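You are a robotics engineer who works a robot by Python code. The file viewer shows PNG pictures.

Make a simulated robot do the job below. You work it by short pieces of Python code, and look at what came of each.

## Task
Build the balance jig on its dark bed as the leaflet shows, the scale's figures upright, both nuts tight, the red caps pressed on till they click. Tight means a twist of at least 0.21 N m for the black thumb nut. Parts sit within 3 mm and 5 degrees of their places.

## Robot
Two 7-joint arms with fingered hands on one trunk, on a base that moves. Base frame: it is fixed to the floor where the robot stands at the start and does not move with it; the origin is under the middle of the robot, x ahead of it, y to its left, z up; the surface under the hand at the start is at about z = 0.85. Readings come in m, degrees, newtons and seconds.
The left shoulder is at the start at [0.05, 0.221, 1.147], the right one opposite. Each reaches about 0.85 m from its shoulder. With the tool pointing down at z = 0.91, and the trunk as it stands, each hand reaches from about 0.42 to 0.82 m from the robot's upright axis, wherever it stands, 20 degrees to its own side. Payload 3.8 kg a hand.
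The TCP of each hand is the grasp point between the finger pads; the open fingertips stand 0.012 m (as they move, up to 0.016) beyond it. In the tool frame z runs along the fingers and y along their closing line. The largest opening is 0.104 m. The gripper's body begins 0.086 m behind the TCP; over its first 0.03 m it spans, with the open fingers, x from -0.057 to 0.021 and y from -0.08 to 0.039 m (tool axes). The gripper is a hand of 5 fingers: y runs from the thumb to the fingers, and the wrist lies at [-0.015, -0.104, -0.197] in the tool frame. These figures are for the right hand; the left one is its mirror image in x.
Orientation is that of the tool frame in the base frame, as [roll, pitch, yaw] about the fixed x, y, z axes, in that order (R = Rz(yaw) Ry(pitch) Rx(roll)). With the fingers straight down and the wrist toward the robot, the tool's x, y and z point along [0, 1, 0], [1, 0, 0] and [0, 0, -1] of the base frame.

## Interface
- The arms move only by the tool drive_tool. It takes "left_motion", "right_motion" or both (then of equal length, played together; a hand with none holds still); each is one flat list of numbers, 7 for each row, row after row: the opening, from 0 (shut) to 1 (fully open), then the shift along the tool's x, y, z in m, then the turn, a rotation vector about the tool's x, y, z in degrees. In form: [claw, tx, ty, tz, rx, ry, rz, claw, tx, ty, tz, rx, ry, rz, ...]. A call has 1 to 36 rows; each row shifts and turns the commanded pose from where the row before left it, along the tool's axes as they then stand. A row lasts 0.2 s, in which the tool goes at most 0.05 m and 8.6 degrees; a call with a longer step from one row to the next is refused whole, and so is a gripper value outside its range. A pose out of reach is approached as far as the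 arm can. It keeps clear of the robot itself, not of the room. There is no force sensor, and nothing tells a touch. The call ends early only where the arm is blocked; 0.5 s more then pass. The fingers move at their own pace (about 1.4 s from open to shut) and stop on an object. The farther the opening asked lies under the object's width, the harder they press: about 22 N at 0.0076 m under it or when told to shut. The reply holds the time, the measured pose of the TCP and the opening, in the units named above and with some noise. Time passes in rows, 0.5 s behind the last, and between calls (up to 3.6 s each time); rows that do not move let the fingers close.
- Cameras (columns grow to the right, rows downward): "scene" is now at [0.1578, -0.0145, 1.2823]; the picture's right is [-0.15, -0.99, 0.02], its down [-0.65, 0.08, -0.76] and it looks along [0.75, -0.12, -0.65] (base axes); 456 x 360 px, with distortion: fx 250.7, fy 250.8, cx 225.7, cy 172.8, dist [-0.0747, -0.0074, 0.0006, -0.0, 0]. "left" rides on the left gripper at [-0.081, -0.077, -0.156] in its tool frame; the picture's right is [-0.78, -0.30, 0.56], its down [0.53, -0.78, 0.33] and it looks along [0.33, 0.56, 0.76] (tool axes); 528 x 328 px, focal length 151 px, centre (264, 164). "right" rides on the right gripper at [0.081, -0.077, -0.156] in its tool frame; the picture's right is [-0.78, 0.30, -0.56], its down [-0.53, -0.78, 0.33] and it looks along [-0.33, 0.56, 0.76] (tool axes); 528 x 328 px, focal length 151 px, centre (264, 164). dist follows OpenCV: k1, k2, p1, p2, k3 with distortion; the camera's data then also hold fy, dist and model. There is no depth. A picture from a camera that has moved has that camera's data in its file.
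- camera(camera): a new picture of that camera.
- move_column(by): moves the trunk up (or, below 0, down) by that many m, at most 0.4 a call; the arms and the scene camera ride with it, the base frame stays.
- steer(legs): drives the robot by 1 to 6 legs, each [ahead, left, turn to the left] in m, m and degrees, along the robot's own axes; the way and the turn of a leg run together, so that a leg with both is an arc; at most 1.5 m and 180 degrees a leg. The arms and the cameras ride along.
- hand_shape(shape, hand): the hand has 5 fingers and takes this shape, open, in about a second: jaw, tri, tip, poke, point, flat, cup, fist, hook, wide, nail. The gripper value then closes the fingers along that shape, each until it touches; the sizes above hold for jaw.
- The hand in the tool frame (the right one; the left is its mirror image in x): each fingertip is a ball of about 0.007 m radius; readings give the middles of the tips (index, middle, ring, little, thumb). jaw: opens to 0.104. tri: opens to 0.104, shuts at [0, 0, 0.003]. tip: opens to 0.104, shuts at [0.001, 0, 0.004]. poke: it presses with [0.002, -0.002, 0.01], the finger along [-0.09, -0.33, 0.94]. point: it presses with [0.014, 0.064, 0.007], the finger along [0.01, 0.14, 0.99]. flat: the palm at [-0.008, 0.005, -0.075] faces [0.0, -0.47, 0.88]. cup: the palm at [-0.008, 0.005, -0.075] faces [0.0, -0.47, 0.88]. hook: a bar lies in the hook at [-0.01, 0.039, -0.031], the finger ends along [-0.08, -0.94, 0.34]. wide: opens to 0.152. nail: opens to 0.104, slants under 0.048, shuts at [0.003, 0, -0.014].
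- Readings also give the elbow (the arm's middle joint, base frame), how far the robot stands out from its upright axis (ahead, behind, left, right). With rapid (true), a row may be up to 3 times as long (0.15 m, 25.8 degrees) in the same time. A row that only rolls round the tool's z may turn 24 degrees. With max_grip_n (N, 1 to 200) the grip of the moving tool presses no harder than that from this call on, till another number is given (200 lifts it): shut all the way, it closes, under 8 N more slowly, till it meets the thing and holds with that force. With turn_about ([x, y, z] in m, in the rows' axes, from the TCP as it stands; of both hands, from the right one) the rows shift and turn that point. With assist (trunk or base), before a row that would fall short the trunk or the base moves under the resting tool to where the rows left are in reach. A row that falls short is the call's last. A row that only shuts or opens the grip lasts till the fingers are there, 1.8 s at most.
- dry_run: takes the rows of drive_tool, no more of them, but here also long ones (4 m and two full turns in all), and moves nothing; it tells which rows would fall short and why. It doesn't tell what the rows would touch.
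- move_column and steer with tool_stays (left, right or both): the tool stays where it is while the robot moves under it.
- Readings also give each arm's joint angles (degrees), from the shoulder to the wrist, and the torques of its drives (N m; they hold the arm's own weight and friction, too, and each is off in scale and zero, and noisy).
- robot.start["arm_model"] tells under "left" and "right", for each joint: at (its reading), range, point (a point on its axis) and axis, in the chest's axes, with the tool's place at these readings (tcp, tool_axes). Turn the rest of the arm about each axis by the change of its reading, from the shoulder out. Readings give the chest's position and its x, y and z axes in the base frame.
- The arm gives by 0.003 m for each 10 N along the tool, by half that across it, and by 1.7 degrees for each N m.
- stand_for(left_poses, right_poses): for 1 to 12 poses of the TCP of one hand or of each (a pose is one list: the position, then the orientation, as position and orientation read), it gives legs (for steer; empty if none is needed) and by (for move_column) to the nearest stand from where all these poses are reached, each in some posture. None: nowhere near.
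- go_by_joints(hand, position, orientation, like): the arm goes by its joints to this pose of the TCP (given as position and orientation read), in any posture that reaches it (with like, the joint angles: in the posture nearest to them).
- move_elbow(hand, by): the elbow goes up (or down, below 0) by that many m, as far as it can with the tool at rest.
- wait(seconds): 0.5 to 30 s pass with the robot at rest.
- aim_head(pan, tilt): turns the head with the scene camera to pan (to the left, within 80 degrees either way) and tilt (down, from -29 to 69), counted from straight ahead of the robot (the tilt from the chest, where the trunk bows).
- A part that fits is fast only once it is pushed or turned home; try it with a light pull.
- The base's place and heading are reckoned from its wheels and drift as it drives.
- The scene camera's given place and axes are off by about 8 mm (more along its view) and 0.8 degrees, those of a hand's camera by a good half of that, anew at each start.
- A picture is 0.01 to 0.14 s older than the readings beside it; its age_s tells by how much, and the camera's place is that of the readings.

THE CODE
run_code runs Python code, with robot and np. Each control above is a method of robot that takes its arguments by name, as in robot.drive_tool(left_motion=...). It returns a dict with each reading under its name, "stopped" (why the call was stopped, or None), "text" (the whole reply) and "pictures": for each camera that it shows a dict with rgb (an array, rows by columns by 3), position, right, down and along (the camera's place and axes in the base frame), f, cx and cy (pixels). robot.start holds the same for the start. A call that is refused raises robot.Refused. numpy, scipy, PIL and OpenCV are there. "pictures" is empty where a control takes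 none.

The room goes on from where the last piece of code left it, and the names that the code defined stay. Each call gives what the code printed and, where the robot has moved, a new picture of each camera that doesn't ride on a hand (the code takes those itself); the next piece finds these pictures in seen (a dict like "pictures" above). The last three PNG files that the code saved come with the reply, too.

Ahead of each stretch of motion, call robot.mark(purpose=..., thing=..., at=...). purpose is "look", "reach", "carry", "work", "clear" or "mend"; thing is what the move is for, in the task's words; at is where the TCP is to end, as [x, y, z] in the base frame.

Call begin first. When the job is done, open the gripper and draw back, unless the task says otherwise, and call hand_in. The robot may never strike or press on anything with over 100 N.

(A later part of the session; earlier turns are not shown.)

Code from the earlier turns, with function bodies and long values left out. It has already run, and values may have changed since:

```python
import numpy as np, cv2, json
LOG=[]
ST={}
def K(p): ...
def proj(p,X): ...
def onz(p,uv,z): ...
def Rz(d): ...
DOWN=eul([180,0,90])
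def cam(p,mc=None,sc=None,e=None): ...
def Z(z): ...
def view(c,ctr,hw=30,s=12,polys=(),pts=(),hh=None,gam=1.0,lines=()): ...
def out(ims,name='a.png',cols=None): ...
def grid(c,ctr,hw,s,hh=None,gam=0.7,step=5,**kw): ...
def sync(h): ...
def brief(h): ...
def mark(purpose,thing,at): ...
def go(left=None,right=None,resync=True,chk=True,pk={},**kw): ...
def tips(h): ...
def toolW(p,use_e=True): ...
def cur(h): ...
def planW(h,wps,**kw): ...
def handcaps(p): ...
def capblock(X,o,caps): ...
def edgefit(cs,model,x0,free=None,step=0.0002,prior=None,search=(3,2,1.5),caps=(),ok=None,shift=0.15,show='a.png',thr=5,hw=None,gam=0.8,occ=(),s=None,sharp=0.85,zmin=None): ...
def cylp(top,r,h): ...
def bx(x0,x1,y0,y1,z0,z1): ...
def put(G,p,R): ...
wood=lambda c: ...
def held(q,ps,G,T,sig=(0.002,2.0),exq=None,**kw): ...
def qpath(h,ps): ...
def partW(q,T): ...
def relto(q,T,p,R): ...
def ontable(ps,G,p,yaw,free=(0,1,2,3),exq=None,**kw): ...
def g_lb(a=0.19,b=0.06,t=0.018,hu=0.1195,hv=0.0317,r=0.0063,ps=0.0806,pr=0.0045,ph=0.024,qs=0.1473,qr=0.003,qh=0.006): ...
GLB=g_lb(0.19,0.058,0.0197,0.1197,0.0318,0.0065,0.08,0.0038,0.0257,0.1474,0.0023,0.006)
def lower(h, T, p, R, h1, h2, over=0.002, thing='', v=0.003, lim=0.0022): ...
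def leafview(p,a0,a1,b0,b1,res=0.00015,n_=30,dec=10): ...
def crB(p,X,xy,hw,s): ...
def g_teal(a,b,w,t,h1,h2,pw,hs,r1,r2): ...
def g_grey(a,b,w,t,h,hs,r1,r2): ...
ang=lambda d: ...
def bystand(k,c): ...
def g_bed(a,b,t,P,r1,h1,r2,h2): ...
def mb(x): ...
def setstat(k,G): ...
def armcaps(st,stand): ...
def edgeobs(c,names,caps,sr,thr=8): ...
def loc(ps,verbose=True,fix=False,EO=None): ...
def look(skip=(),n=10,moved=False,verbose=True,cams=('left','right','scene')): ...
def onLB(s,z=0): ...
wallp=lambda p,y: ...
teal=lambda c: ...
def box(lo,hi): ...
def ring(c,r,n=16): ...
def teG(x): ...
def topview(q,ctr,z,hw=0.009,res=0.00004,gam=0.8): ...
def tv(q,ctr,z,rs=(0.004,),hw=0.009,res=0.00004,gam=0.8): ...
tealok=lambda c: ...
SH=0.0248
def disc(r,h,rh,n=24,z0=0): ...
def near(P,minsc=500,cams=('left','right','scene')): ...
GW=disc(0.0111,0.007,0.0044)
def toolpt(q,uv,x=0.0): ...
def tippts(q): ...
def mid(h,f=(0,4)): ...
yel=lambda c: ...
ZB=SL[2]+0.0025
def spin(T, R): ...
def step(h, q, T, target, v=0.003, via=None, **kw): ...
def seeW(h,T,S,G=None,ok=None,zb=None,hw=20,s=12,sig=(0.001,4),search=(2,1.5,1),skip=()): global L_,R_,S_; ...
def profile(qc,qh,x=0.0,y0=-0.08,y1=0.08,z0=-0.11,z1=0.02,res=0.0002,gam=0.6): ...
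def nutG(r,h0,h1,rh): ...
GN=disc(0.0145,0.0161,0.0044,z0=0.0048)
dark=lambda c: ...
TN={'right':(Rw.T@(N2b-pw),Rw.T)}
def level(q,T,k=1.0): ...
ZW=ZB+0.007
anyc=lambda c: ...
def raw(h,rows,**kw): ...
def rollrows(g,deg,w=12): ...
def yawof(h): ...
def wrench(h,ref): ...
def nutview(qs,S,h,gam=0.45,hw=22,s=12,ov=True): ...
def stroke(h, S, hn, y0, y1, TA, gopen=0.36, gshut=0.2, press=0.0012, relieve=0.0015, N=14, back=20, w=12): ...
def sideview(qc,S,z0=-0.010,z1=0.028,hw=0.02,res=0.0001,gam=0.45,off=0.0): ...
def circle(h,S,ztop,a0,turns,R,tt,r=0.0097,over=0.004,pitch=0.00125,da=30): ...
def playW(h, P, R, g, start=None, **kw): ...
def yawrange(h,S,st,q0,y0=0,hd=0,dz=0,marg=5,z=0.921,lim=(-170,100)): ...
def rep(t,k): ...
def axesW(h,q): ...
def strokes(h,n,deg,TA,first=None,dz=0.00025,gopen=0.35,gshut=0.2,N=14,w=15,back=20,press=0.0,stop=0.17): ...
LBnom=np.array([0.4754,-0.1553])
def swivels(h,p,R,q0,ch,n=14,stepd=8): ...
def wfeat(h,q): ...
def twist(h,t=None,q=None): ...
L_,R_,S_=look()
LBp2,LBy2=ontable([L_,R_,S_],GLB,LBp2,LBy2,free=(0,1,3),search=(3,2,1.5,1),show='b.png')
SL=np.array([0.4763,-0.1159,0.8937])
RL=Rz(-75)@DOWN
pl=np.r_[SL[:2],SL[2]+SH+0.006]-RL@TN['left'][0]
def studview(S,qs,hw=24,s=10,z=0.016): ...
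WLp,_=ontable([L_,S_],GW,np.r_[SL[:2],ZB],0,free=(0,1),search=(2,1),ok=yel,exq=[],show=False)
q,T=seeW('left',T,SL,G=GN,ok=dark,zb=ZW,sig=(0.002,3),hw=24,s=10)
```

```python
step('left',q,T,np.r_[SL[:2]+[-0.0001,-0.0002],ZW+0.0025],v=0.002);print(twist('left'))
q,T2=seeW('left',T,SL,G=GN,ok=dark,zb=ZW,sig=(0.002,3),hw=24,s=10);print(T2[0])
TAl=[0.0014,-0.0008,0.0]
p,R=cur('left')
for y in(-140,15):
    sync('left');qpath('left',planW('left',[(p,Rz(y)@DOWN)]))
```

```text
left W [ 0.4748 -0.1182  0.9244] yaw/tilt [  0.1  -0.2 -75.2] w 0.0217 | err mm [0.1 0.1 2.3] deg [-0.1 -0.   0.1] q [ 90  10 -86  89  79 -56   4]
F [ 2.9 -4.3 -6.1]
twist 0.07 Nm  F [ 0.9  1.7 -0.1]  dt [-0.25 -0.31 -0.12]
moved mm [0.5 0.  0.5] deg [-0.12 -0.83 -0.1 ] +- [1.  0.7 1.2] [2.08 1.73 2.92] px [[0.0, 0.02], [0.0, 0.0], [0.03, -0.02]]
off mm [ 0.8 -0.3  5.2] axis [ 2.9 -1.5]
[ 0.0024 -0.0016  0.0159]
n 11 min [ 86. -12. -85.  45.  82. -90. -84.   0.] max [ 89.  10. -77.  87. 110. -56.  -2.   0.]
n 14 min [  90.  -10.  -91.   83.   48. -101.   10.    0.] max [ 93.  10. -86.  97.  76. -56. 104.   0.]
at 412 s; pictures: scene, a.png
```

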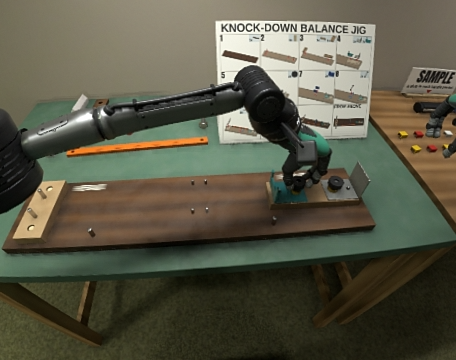

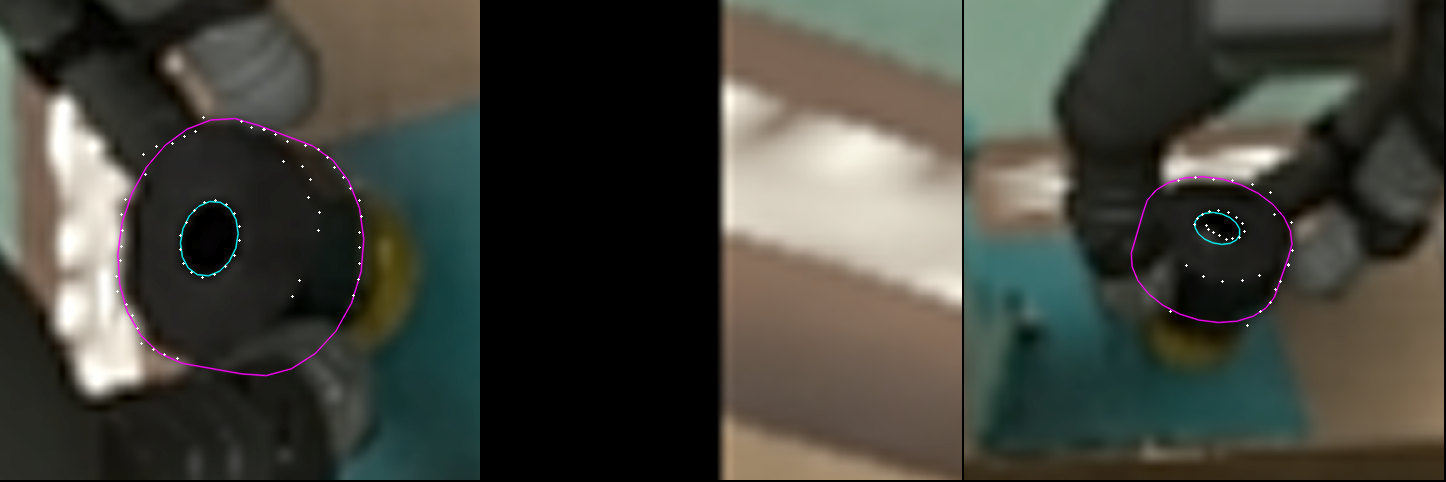

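```python
mark('work','black thumb nut',cur('left')[0])
raw('left',rollrows(0.2,63,12),turn_about=[0.002,-0.0014,0.0]);brief('left');print(twist('left'))
rows=[[0.2,0,0,-0.0015,0,0,0],[0.345,0,0,0,0,0,0]]+rollrows(0.345,-152,18)
print(robot.dry_run(left_motion=[float(x) for r in rows for x in r])['text'][:100])
raw('left',rows,turn_about=[0.0012,-0.001,0.0]);brief('left');print(twist('left'))
L_,R_,S_=look(verbose=False)
NL,_=ontable([L_,S_],GN,np.r_[SL[:2],ZW+0.005],0,free=(0,1),search=(3,2,1.5,1),s=10,hw=24,ok=dark,exq=[L_]);print((NL-np.r_[0.4752,-0.1153,ZW])*1e3)
pw,Rw=toolW(L_);print('tool',pw,'nut in tool',Rw.T@(NL-pw))
```

```text
left W [ 0.4758 -0.1143  0.9231] yaw/tilt [   0.1   -0.4 -137.8] w 0.0205 | err mm [0. 0. 0.] deg [0. 0. 0.] q [ 91  -9 -83  49 116 -85 -82]
twist 0.12 Nm  F [ 1.6  0.8 -0.1]  dt [-0.36 -0.03 -0.13]
every row is in reach
left fingertips at the last pose, as now bent (base frame): [[0.422, -0.284, 0
left W [ 0.4783 -0.1171  0.9237] yaw/tilt [-0.2 -0.4 13.7] w 0.0343 | err mm [0. 0. 0.] deg [0. 0. 0.] q [ 98 -10 -95  84  55 -97 107]
twist 0.06 Nm  F [0.1 0.5 0. ]  dt [-0.02 -0.08 -0.06]
pos [ 0.4771 -0.1162  0.9082] yaw 0.0 moved mm [ 0.8 -0.3  0. ] 0.0 +- [0.3 0.2] px [[-0.01, 0.03], [0.02, -0.06]]
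[ 1.8501 -0.8967  5.    ]
tool [ 0.4777 -0.1157  0.9234] nut in tool [-0.0003 -0.0008  0.0152]
at 418 s; pictures: scene, a.png
```

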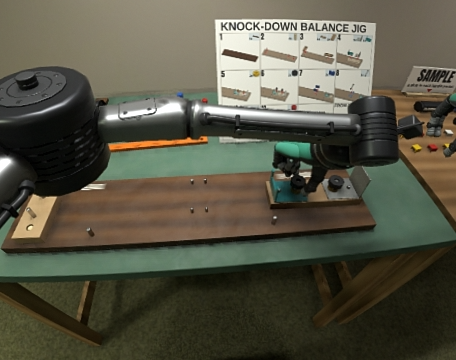

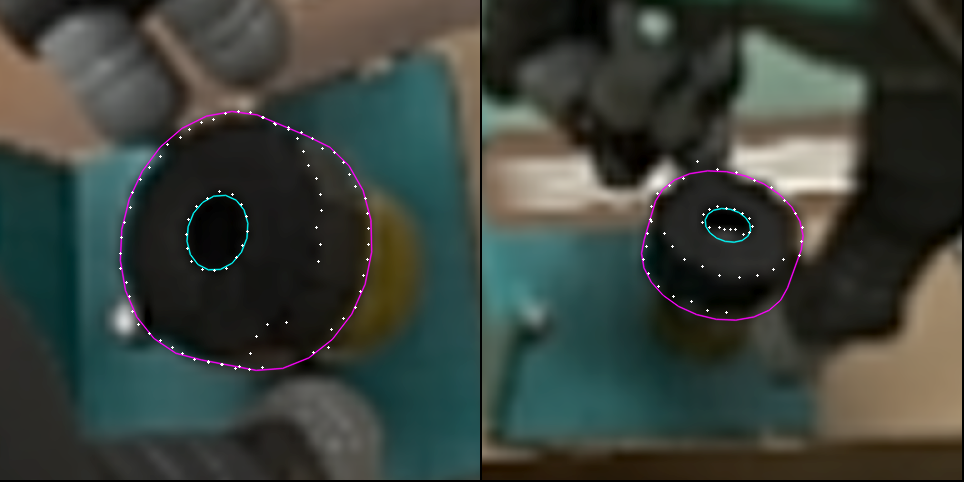

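```python
def strokes(h,n,deg,TA,first=None,dz=0.00025,gopen=0.35,gshut=0.2,N=14,w=15,back=20,stop=0.2):
    mark('work','black thumb nut',cur(h)[0])
    for i in range(n):
        if i==0 and first is not None: rows=first
        else: rows=[[gopen,0,0,0,0,0,0]]+rollrows(gopen,-deg,back)+([[gopen-0.02,0,0,dz,0,0,0]] if dz else [])
        rows=rows+[[gshut,0,0,0,0,0,0]]+rollrows(gshut,deg,w)
        r=raw(h,rows,turn_about=TA,max_grip_n=N);s_=twist(h)
        print(i,'t',ST['time'],'yaw',round(yawof(h),1),(cur(h)[0]*1e3).round(1),'w',ST[h+'_width'],s_,np.round(ST[h+'_joint angles']))
        if r['stopped'] or float(s_.split()[1])>stop: break
TAl=[0.0006,-0.0008,0.0]
p,R=cur('left');d=R.T@(np.array([0.4764,-0.1158,ZW+0.005+0.0142])-R@np.array(TAl)-p);print(d)
strokes('left',4,151,TAl,first=[[0.33,*d,0,0,0]],dz=0.00053,gopen=0.345)
L_,R_,S_=look(verbose=False)
NL,_=ontable([L_,S_],GN,np.r_[0.476,-0.1158,ZW+0.003],0,free=(0,1,2),search=(3,2,1.5,1),s=10,hw=24,ok=dark,exq=[L_]);print((NL-np.r_[0.4752,-0.1153,ZW])*1e3)
pw,Rw=toolW(L_);print('tool',pw,'nut in tool',Rw.T@(NL-pw))
```

```text
[-0.0004 -0.0005  0.001 ]
0 t 421.0 yaw -137.2 [ 475.1 -115.2  921. ] w 0.023 twist 0.12 Nm  F [-1.3 -1.1  0.1]  dt [ 0.34 -0.01 -0.07] [ 92.  -9. -85.  49. 118. -84. -81.]
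1 t 427.9 yaw -136.9 [ 473.4 -113.9  920.3] w 0.0216 twist 0.04 Nm  F [-0.8 -0.3  0.1]  dt [ 0.17 -0.06 -0.01] [ 91.  -9. -84.  49. 117. -84. -81.]
2 t 434.8 yaw -136.8 [ 474.3 -115.3  920.1] w 0.024 twist -0.03 Nm  F [-0.8 -0.5  0.1]  dt [0.19 0.02 0.04] [ 91.  -9. -84.  49. 117. -84. -81.]
3 t 441.9 yaw -137.1 [ 474.6 -114.6  920.6] w 0.0236 twist 0.00 Nm  F [-0.8  0.7  0. ]  dt [ 0.06 -0.23  0.04] [ 92.  -9. -85.  49. 118. -84. -82.]
pos [ 0.4737 -0.1137  0.907 ] yaw 0.0 moved mm [-2.3  2.1  0.8] 0.0 +- [0.3 0.7 1. ] px [[0.02, -0.0], [0.01, -0.03]]
[-1.5224  1.6052  3.7946]
tool [ 0.4738 -0.1147  0.9208] nut in tool [-0.0008 -0.0007  0.0138]
at 442 s; pictures: scene, a.png
```

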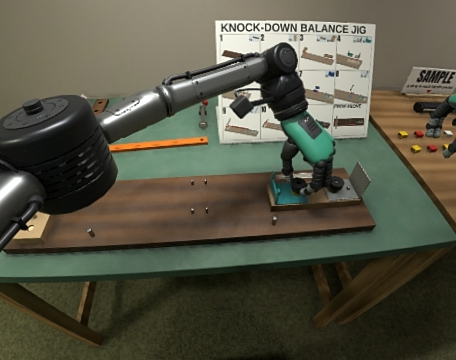

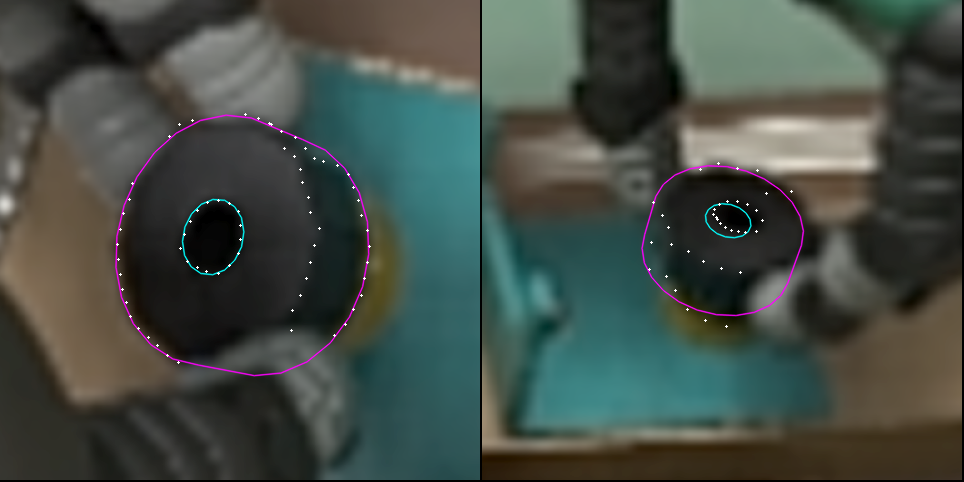

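```python
strokes('left',6,151,TAl,dz=0.00045,gopen=0.345,stop=0.17)
L_,R_,S_=look(verbose=False)
NL,_=ontable([L_,S_],GN,np.r_[0.475,-0.115,ZW+0.0005],0,free=(0,1,2),search=(3,2,1.5,1),s=10,hw=24,ok=dark,exq=[L_]);print((NL-np.r_[0.4752,-0.1153,ZW])*1e3)
pw,Rw=toolW(L_);print('tool',pw,'nut in tool',Rw.T@(NL-pw),tips('left')[[0,1,4]])
```

```text
0 t 448.8 yaw -137.0 [ 473.6 -114.6  920.4] w 0.0244 twist 0.05 Nm  F [-1.1  1.   0. ]  dt [ 0.08 -0.34  0.02] [ 92.  -9. -85.  49. 118. -84. -81.]
1 t 456.5 yaw -137.0 [ 473.9 -114.7  919.7] w 0.0242 twist -0.04 Nm  F [ 0.3  0.2 -0. ]  dt [-0.08  0.03  0.03] [ 91.  -9. -84.  49. 117. -84. -81.]
2 t 463.6 yaw -136.8 [ 475.  -114.3  919.3] w 0.0227 twist -0.04 Nm  F [-0.3 -0.2  0. ]  dt [0.07 0.02 0.04] [ 91.  -9. -84.  48. 116. -84. -81.]
3 t 470.6 yaw -136.8 [ 475.3 -114.1  918.8] w 0.024 twist 0.00 Nm  F [-0.9 -1.9  0.1]  dt [ 0.37  0.24 -0.  ] [ 92.  -9. -86.  49. 119. -84. -82.]
4 t 477.4 yaw -136.7 [ 475.3 -114.8  917. ] w 0.0237 twist 0.15 Nm  F [-0.9 -1.5  0.1]  dt [ 0.33  0.08 -0.11] [ 92.  -9. -86.  49. 118. -83. -82.]
5 t 484.5 yaw -136.5 [ 471.6 -113.   917.9] w 0.0234 twist 0.21 Nm  F [ 2.7 -6.5  0.1]  dt [ 0.24  1.4  -0.37] [ 92.  -8. -86.  50. 119. -83. -81.]
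pos [ 0.4774 -0.1161  0.9043] yaw 0.0 moved mm [ 2.4 -1.1  0.5] 0.0 +- [0.3 0.7 0.9] px [[0.01, -0.0], [0.01, -0.02]]
[ 2.1938 -0.7502  1.043 ]
tool [ 0.4724 -0.1133  0.9177] nut in tool [ 0.0053 -0.0019  0.0135] [[-0.0093  0.0157  0.0035]
 [ 0.0094  0.0174  0.0042]
 [-0.0046 -0.0177  0.0032]]
at 485 s; pictures: scene, a.png
```

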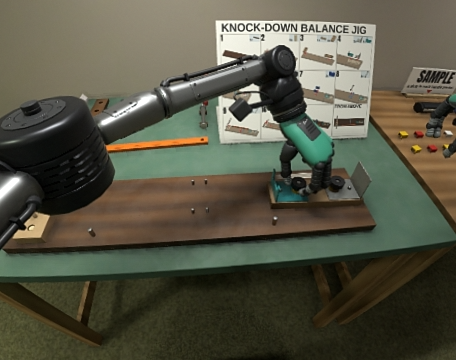

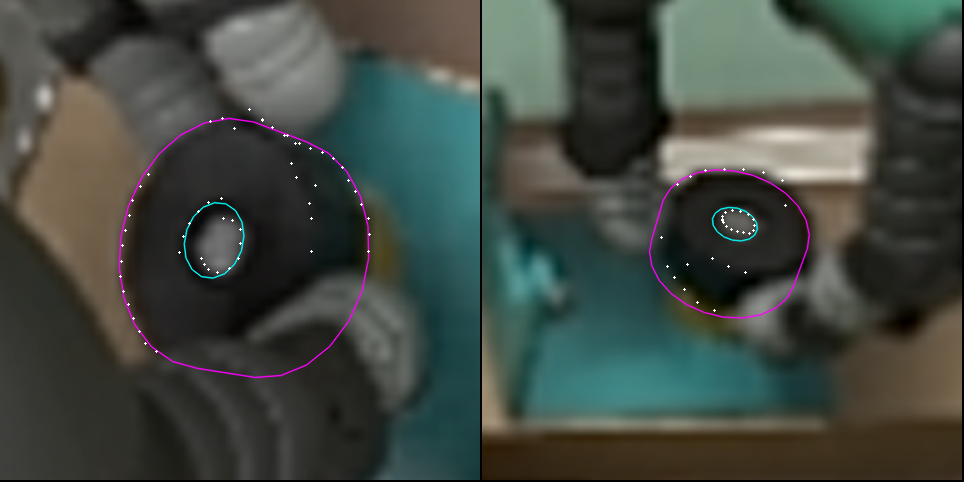

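```python
mark('work','black thumb nut',cur('left')[0])
raw('left',[[0.355,0,0,0,0,0,0]]+rollrows(0.355,-70,18),turn_about=TAl)
print(twist('left'));brief('left')
L_,R_,S_=look(verbose=False)
NL,_=ontable([L_,S_],GN,np.r_[0.4765,-0.1158,ZW+0.0005],0,free=(0,1),search=(3,2,1.5,1),s=10,hw=24,ok=dark,exq=[L_]);print((NL-np.r_[0.4752,-0.1153,ZW])*1e3)
p,R=cur('left');d=R.T@(NL+Z(0.0138)-R@np.array(TAl)-p);print(d)
raw('left',[[0.33,*d,0,0,0],[0.15,0,0,0,0,0,0]],max_grip_n=20);print(twist('left'),ST['left_width'])
for i in range(3):
    raw('left',[[0.15,0,0,0,0,0,7],[0.15,0,0,0,0,0,7]],turn_about=TAl);s_=twist('left');print(round(yawof('left'),1),s_,ST['left_width'],tips('left')[[0,1,4]].tolist())
    if float(s_.split()[1])>0.38: break
```

```text
twist 0.10 Nm  F [-1.2  0.6 -0.1]  dt [ 0.17 -0.1  -0.06]
left W [ 0.4768 -0.1161  0.9163] yaw/tilt [  0.   -0.5 -66.6] w 0.037 | err mm [0. 0. 0.] deg [0. 0. 0.] q [ 106    9 -104   92   85  -41   22]
pos [ 0.4771 -0.1167  0.9037] yaw 0.0 moved mm [ 0.6 -0.9  0. ] 0.0 +- [0.3 0.2] px [[0.0, 0.01], [0.02, -0.01]]
[ 1.8751 -1.4235  0.5   ]
[-0.0004  0.0003  0.0004]
twist 0.08 Nm  F [-0.5 -1.3  0.1]  dt [ 0.1   0.28 -0.01] 0.0209
-80.3 twist 0.20 Nm  F [-1.3 -1.6  0.1]  dt [ 0.27  0.25 -0.08] 0.0202 [[-0.0095, 0.0158, 0.0048], [0.0094, 0.016, 0.0032], [-0.0036, -0.0202, 0.0031]]
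-94.7 twist 0.16 Nm  F [-2.4 -1.9  0.2]  dt [ 0.55  0.1  -0.02] 0.0204 [[-0.0095, 0.0158, 0.0048], [0.0094, 0.016, 0.0032], [-0.0019, -0.0196, 0.0032]]
-108.4 twist 0.42 Nm  F [-2.9  0.   0.1]  dt [ 0.51 -0.51 -0.22] 0.0202 [[-0.0088, 0.0169, 0.0043], [0.0102, 0.0151, 0.003], [-0.0017, -0.0187, 0.0035]]
at 492 s; pictures: scene, a.png
```

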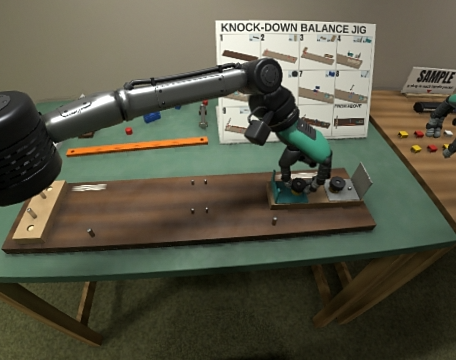

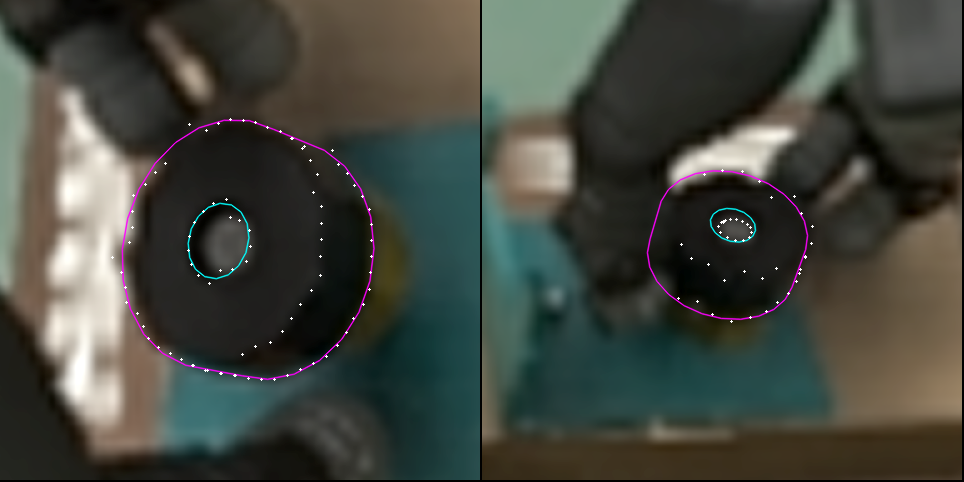

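```python
tq=[(list(ST['left_joint angles']),list(ST['left_joint torques']))]
raw('left',[[0.15,0,0,0,0,0,4],[0.15,0,0,0,0,0,4]],turn_about=TAl);print(round(yawof('left'),1),twist('left'),ST['left_width'],tips('left')[[0,1,4]].tolist())
tq.append((list(ST['left_joint angles']),list(ST['left_joint torques'])))
L_,R_,S_=look(verbose=False)
LBp2,LBy2=ontable([L_,R_,S_],GLB,LBp2,LBy2,free=(0,1,3),search=(3,2,1.5,1),show='b.png');print('block-nominal',(LBp2[:2]-LBnom)*1e3,LBy2-90.34)
NL,_=ontable([L_,S_],GN,np.r_[0.4765,-0.1158,ZW+0.0005],0,free=(0,1),search=(3,2,1.5,1),s=10,hw=24,ok=dark,exq=[L_]);print((NL-np.r_[0.4752,-0.1153,ZW])*1e3)
```

```text
-116.7 twist 0.39 Nm  F [-2.9 -0.4  0.1]  dt [ 0.57 -0.46 -0.2 ] 0.0201 [[-0.0086, 0.0171, 0.0039], [0.01, 0.0146, 0.0033], [-0.0017, -0.0187, 0.0035]]
pos [ 0.474  -0.1565  0.8937] yaw 88.39 moved mm [-1.4 -0.4  0. ] -0.49 +- [ 0.1  0.1 80.2] px [[-0.12, -0.0], [-0.07, -0.1], [0.1, 0.08]]
block-nominal [-1.3947 -1.1977] -1.946322650126703
pos [ 0.4745 -0.1178  0.9037] yaw 0.0 moved mm [-2. -2.  0.] 0.0 +- [0.3 0.3] px [[0.03, -0.01], [0.02, -0.07]]
[-0.7027 -2.5209  0.5   ]
at 493 s; pictures: scene, b.png, a.png
```

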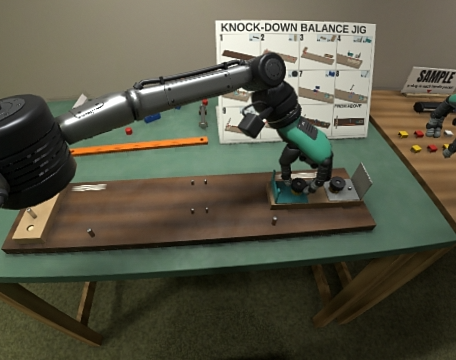

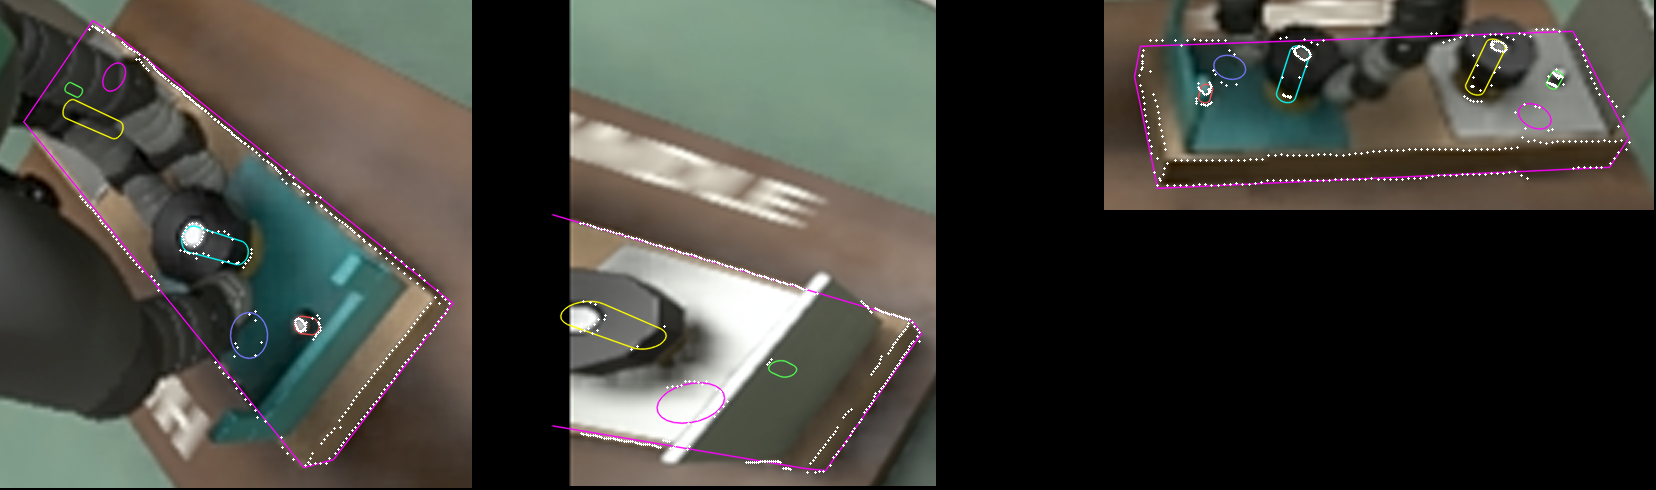

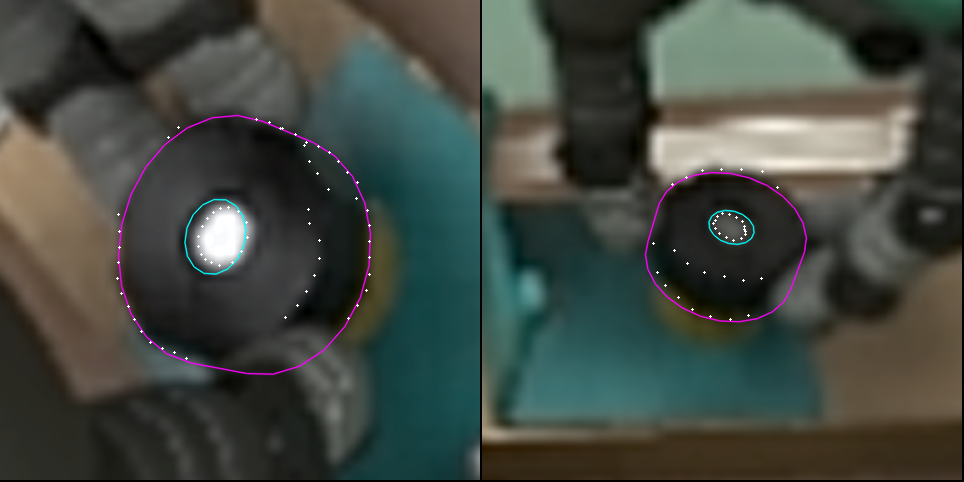

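```python
p,R=cur('left');d=R.T@np.array([0.002,0.0015,0]);mark('clear','black thumb nut',p+Z(0.07))
raw('left',[[0.15,*d,0,0,-2],[0.36,0,0,0,0,0,0]],turn_about=TAl);print(twist('left'));brief('left')
t0=np.array(ST['left_joint torques']);print('j7 change',tq[1][1][6]-t0[6],np.array(tq[1][1])-t0)
L_,R_,S_=look(verbose=False)
LBp2,LBy2=ontable([L_,R_,S_],GLB,LBp2,LBy2,free=(0,1,3),search=(3,2,1.5,1),show='b.png');print('block-nominal',(LBp2[:2]-LBnom)*1e3,LBy2-90.34)
NL,_=ontable([L_,S_],GN,np.r_[0.4755,-0.1165,ZW+0.0005],0,free=(0,1),search=(3,2,1.5,1),s=10,hw=24,ok=dark,exq=[L_]);print((NL-np.r_[0.4752,-0.1153,ZW])*1e3)
```

```text
twist 0.08 Nm  F [ 0.  -0.2  0. ]  dt [ 0.01 -0.01 -0.06]
left W [ 0.4758 -0.117   0.9185] yaw/tilt [  -0.    -0.3 -114.6] w 0.0353 | err mm [0. 0. 0.] deg [0. 0. 0.] q [ 93   2 -89  67 115 -66 -56]
j7 change -0.14 [-1.34 -1.85 -0.38  1.53  0.58 -0.47 -0.14]
pos [ 0.4741 -0.1553  0.8937] yaw 89.32 moved mm [0.1 1.2 0. ] 0.93 +- [ 0.1  0.1 58.8] px [[-0.02, 0.17], [0.07, -0.01], [0.14, 0.09]]
block-nominal [-1.3048  0.0474] -1.0192430405352155
pos [ 0.4753 -0.1161  0.9037] yaw 0.0 moved mm [-0.2  0.4  0. ] 0.0 +- [0.2 0.2] px [[0.03, 0.02], [0.06, -0.02]]
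[ 0.1308 -0.8287  0.5   ]
at 495 s; pictures: scene, b.png, a.png
```

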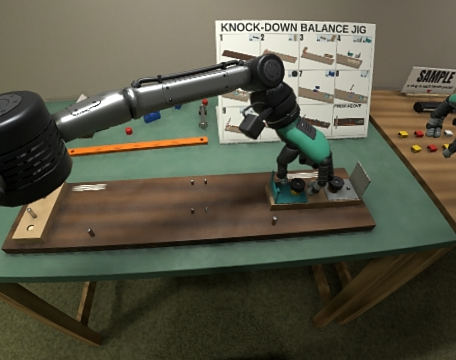

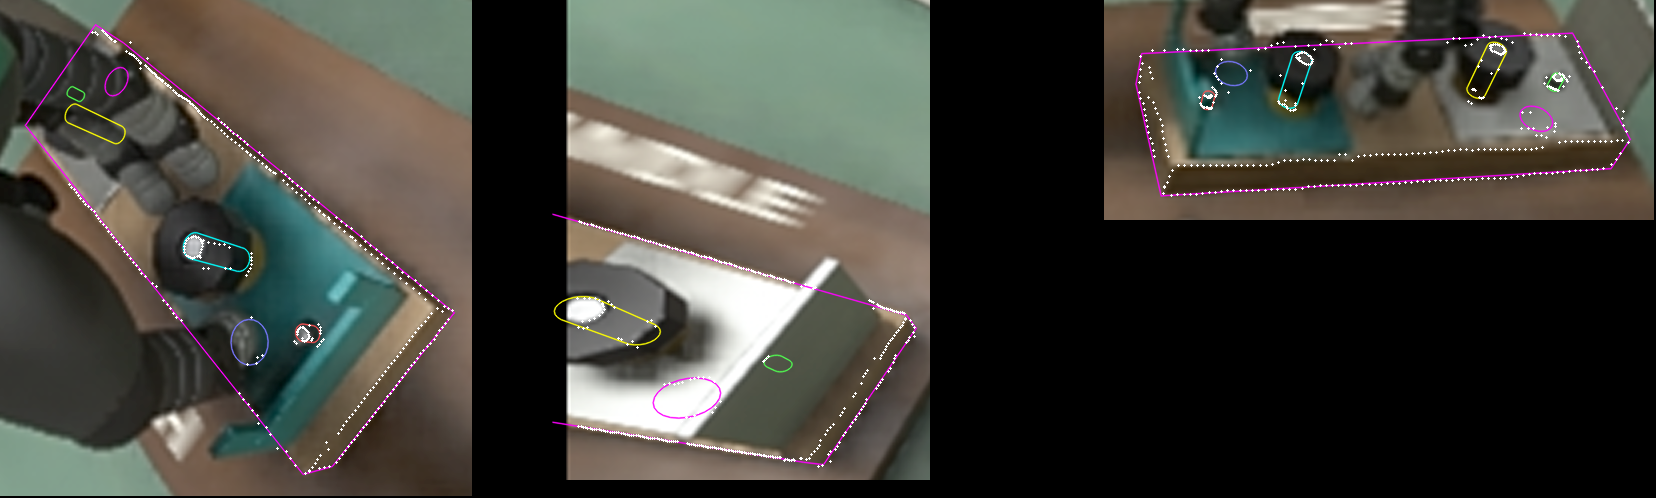

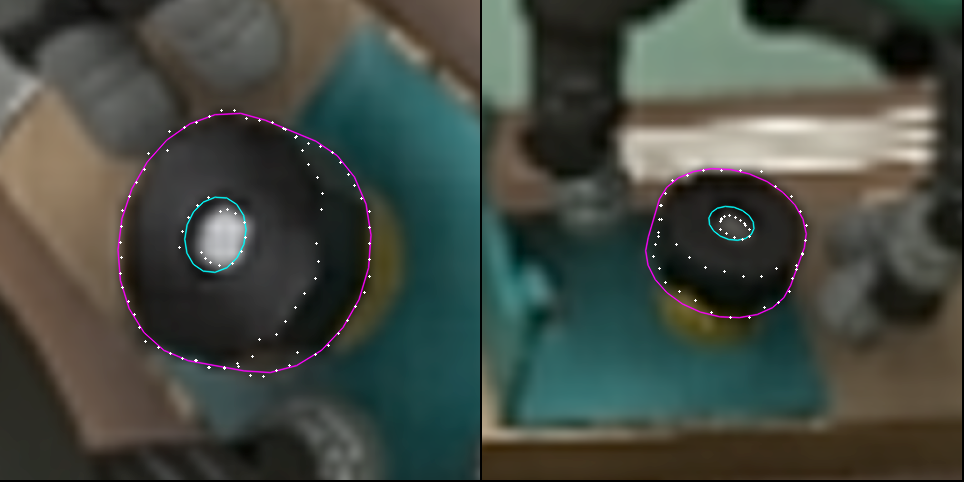

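```python
setstat('lb',put(GLB,LBp2,Rz(LBy2)))
B1=np.array([0.82,0.22,0.865]);B2=np.array([0.893,0.14,0.865]);AX=np.array([0.81,0.067,0.87])
for P in(B1,B2,AX): print(sorted(near(P,480),key=lambda r:-r[3])[:12])
```

```text
[(16, 1, 'left', 1334), (19, 1, 'left', 1334), (15, 1, 'left', 1332), (22, 1, 'left', 1203), (12, 1, 'left', 1096), (153, 32, 'left', 1082), (23, 1, 'left', 1002), (156, 33, 'left', 936), (69, 7, 'left', 640), (79, 10, 'right', 600), (30, 1, 'right', 576), (151, 31, 'right', 551)]
[(16, 1, 'left', 1156), (19, 1, 'left', 1156), (15, 1, 'left', 1155), (22, 1, 'left', 1056), (12, 1, 'left', 974), (23, 1, 'left', 898), (153, 32, 'left', 719), (156, 33, 'left', 653), (69, 7, 'left', 606), (209, 50, 'right', 519), (3, 0, 'right', 493), (79, 10, 'right', 485)]
[(153, 32, 'left', 980), (156, 33, 'left', 864), (212, 51, 'right', 833), (215, 52, 'right', 833), (3, 0, 'right', 623), (150, 31, 'left', 621), (230, 57, 'right', 608), (10, 1, 'left', 571), (209, 50, 'right', 568), (30, 1, 'right', 541), (27, 1, 'right', 501), (224, 55, 'right', 486)]
at 495 s; pictures: none, as the robot has not moved
```

```python
def zoom(i,P,w=0.04,gam=0.6,px=260,polys=(),g=False):
    q=LOG[i] if isinstance(i,int) else i;c=cam(q);uv=proj(c,np.array(P)[None])[0];sc=c['f']/((P-c['position'])@c['along']);hw=int(max(12,sc*w))
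    return (grid if g else view)(c,uv,hw,max(1,int(px/hw)),gam=gam,polys=polys)
out([zoom(i,B1,g=True) for i in(16,12,153,69,79,206 if False else 208)],'a.png',3)
out([zoom(i,B2,g=True) for i in(16,12,153,69,209,3)],'b.png',3)
out([zoom(i,AX,0.08,g=True) for i in(153,212,3,150,230,209)],'c.png',3)
```

```text
at 495 s; pictures: a.png, b.png, c.png
```

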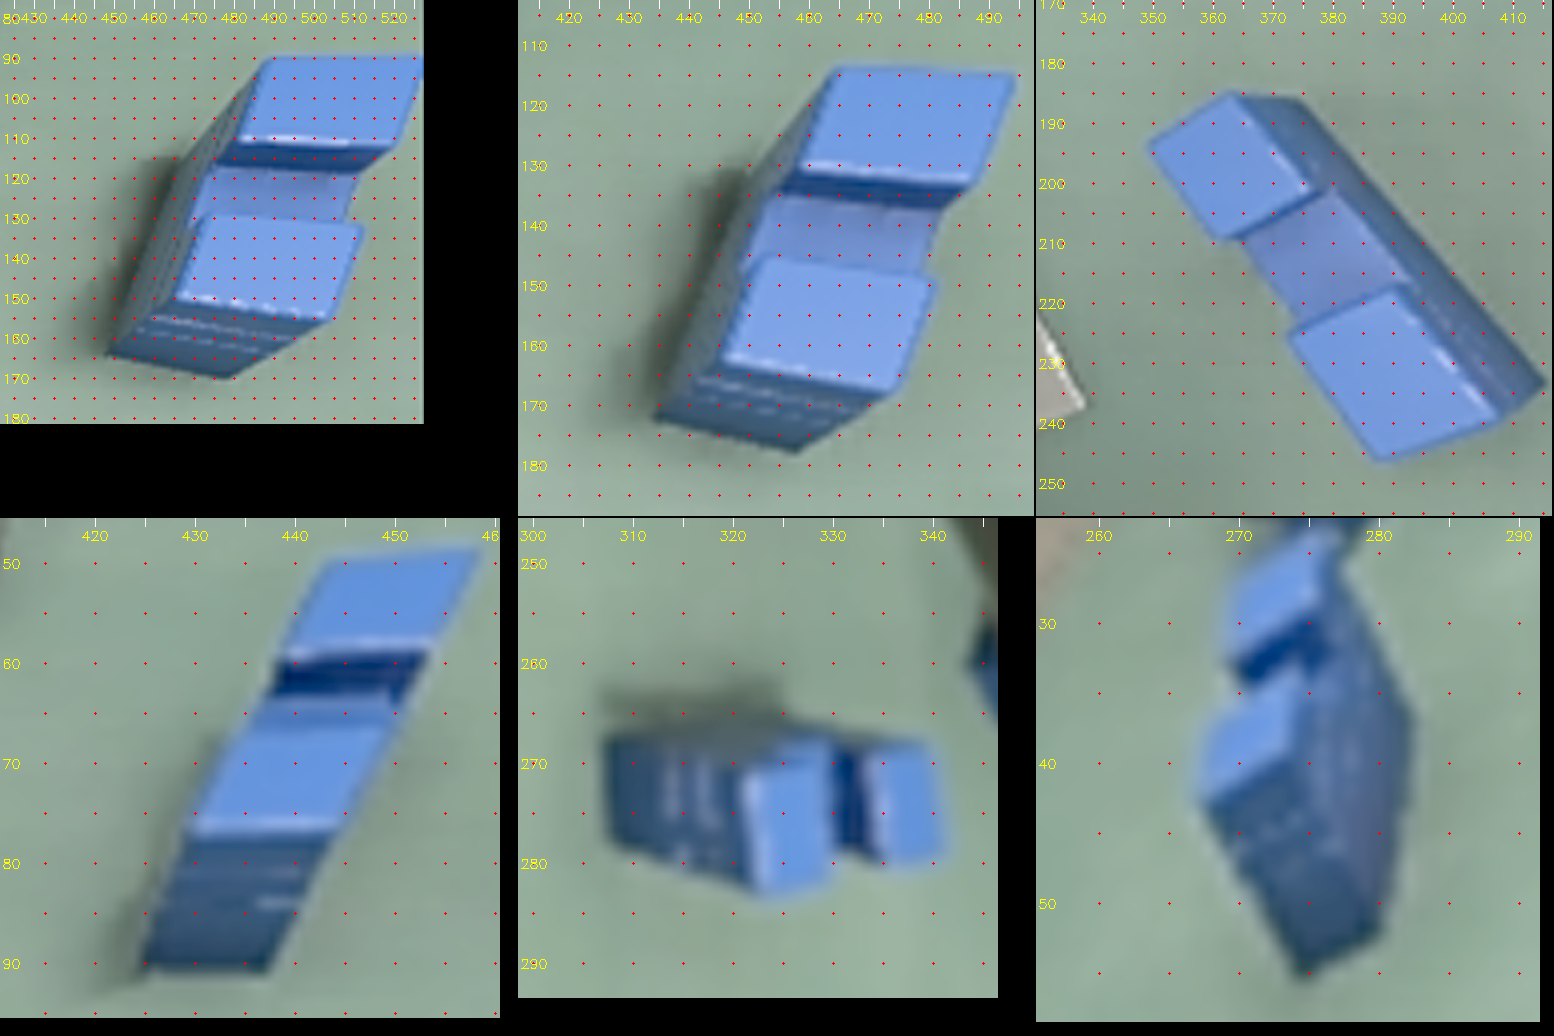

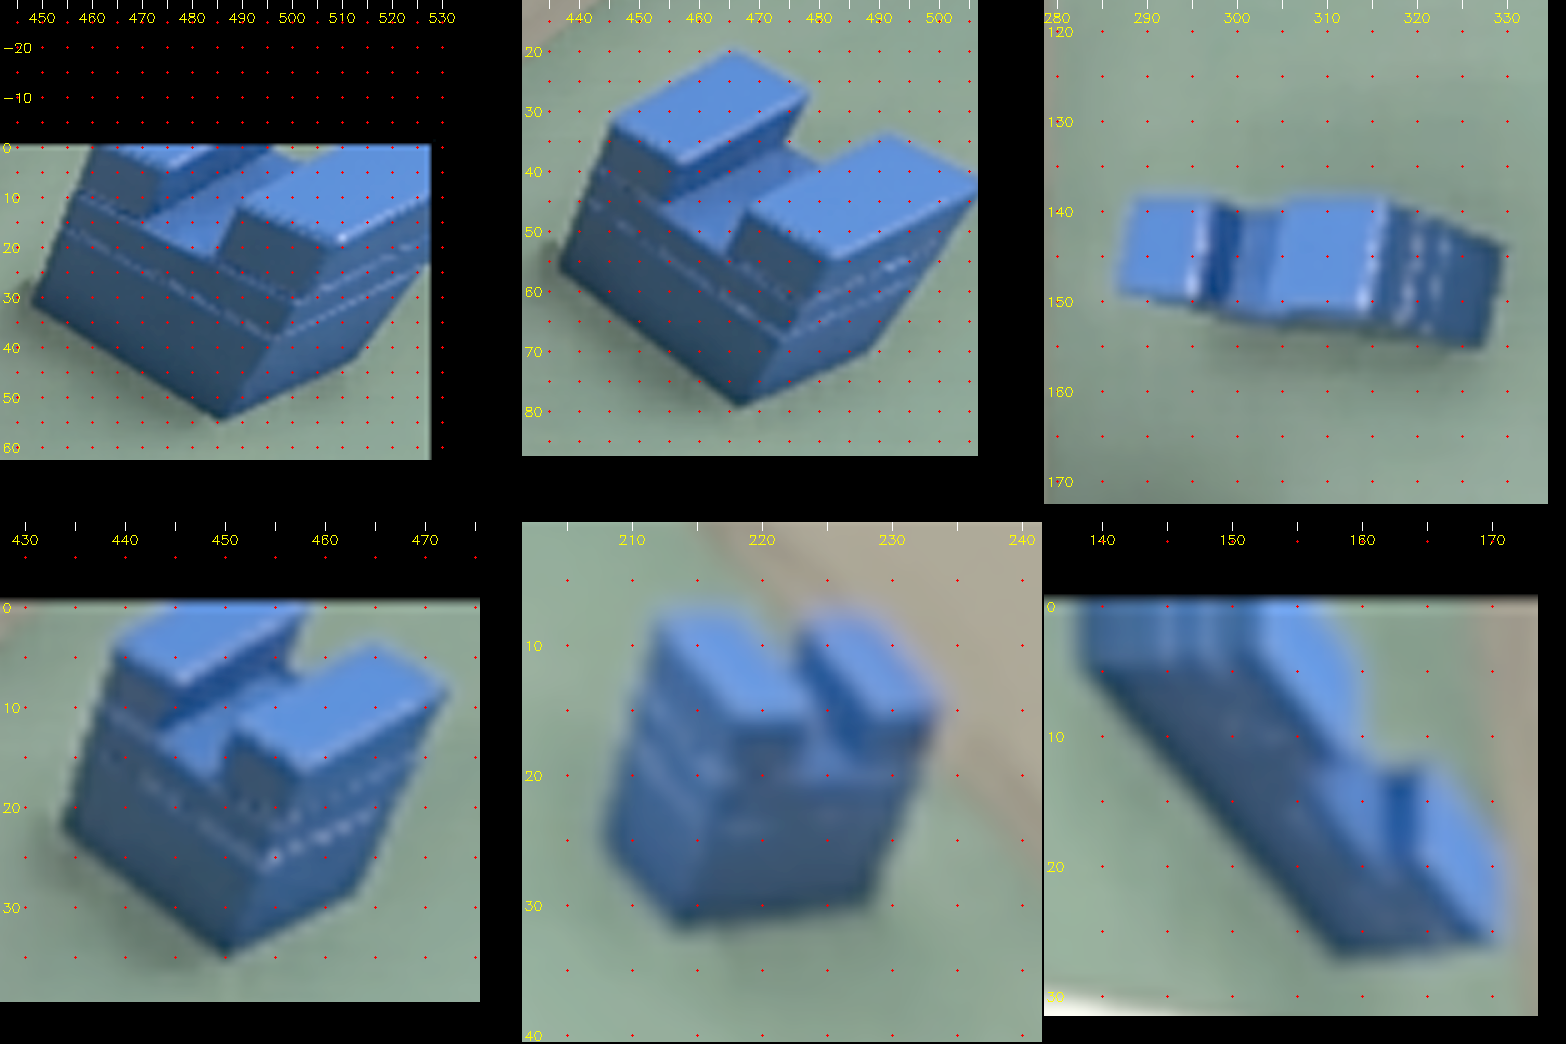

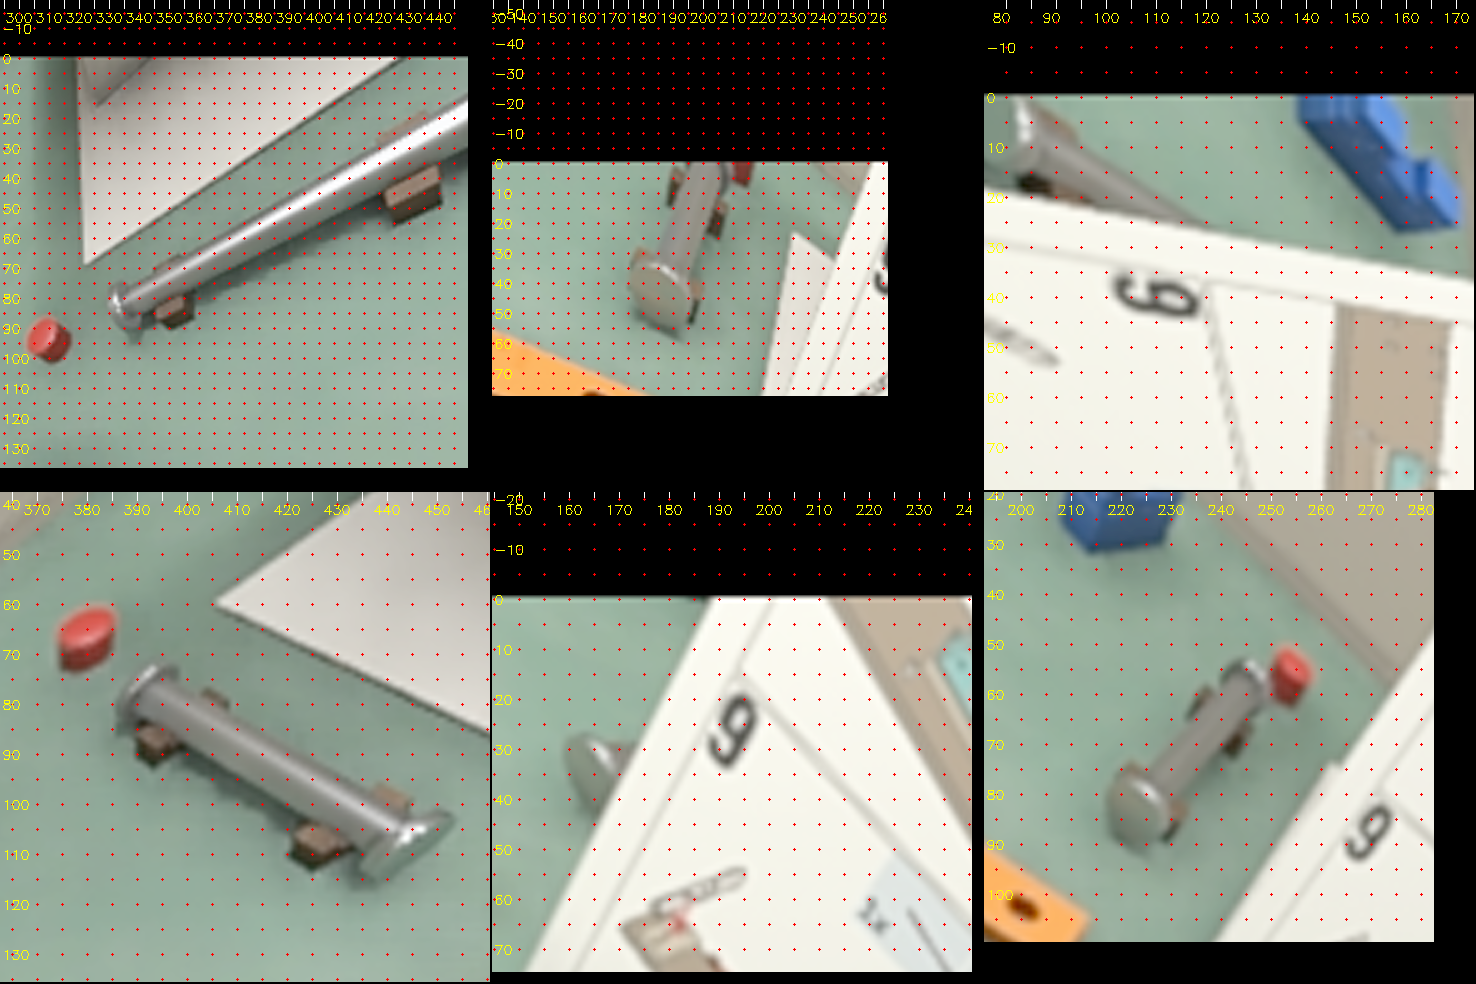

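```python
for z in(0.876,0.882,0.888):
    print(z,onz(cam(LOG[12]),np.array([(464,113.5),(494.5,115),(474,167.5),(445.5,162)]),z)[:,:2].round(4).tolist(),onz(cam(LOG[153]),np.array([(349,193.5),(363,185),(408,239),(388.5,246)]),z)[:,:2].round(4).tolist())
print(onz(cam(LOG[12]),np.array([(434,172),(458,177.5)]),0.8515))
print(onz(cam(LOG[12]),np.array([(436.5,56),(467,79),(488,70)]),0.8515))
```

```text
0.876 [[0.8378, 0.2008], [0.8246, 0.1918], [0.7978, 0.2314], [0.8104, 0.2401]] [[0.8367, 0.2033], [0.824, 0.195], [0.7968, 0.2348], [0.8089, 0.2432]]
0.882 [[0.8361, 0.2047], [0.8234, 0.1959], [0.7975, 0.2343], [0.8097, 0.2427]] [[0.8342, 0.2033], [0.8219, 0.1953], [0.7957, 0.2336], [0.8074, 0.2417]]
0.888 [[0.8345, 0.2086], [0.8222, 0.2001], [0.7971, 0.2372], [0.8089, 0.2453]] [[0.8316, 0.2033], [0.8198, 0.1956], [0.7947, 0.2323], [0.8059, 0.2401]]
[[0.8102 0.2425 0.8515]
 [0.7975 0.2337 0.8515]]
[[0.9184 0.144  0.8515]
 [0.8734 0.1552 0.8515]
 [0.8695 0.1407 0.8515]]
at 495 s; pictures: none, as the robot has not moved
```

```python
def blG(L,W,h1,h2,n): return ([bx(-L/2,L/2,-W/2,W/2,0,h1),bx(-L/2,-n/2,-W/2,W/2,h1-1e-4,h2),bx(n/2,L/2,-W/2,W/2,h1-1e-4,h2)],[])
blue=lambda c:(c[:,2]>c[:,0]*1.35)&(c[:,2]>c[:,1]*1.12)
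x0=np.r_[0.8157,0.2187,0.8515,124.5,0.0465,0.015,0.022,0.030,0.014]
x,sd=edgefit([cam(LOG[i]) for i in(16,12,153,69,79,208)],lambda x:put(blG(*x[4:]),x[:3],Rz(x[3])),x0,free=[0,1,3,4,5,6,7,8],step=np.r_[[2e-4]*3,.3,[2e-4]*5],search=(3,2,1.5,1),shift=0.6,ok=blue,show='a.png');print(x.round(4),sd.round(4),edgefit.D.round(1))
xb1=x
x0=np.r_[0.894,0.1424,0.8515,-14,x[4:]]
x,sd=edgefit([cam(LOG[i]) for i in(23,12,153,69,209,156)],lambda x:put(blG(*x[4:]),x[:3],Rz(x[3])),x0,free=[0,1,3,4,5,6,7,8],step=np.r_[[2e-4]*3,.3,[2e-4]*5],search=(3,2,1.5,1),shift=0.6,ok=blue,show='b.png');print(x.round(4),sd.round(4),edgefit.D.round(1))
xb2=x
```

```text
[  0.8157   0.2194   0.8515 124.1989   0.0468   0.0153   0.0225   0.0301   0.0135] [0.0002 0.0002 0.0856 0.0001 0.0001 0.0002 0.0002 0.0001] [[-0.2  1. ]
 [-0.5 -0.8]
 [ 0.4 -1. ]
 [ 0.6 -0.3]
 [-0.  -0.3]
 [ 0.4 -0.1]]
[  0.8936   0.1424   0.8515 -14.2452   0.047    0.0154   0.0225   0.0297   0.0133] [0.0004 0.0003 0.14   0.0002 0.0001 0.0001 0.0001 0.0002] [[-1.1  0. ]
 [-0.4  0.2]
 [ 0.7 -0.5]
 [ 0.9 -0.2]
 [ 0.1  0.7]
 [ 0.5 -0.5]]
at 495 s; pictures: a.png, b.png
```

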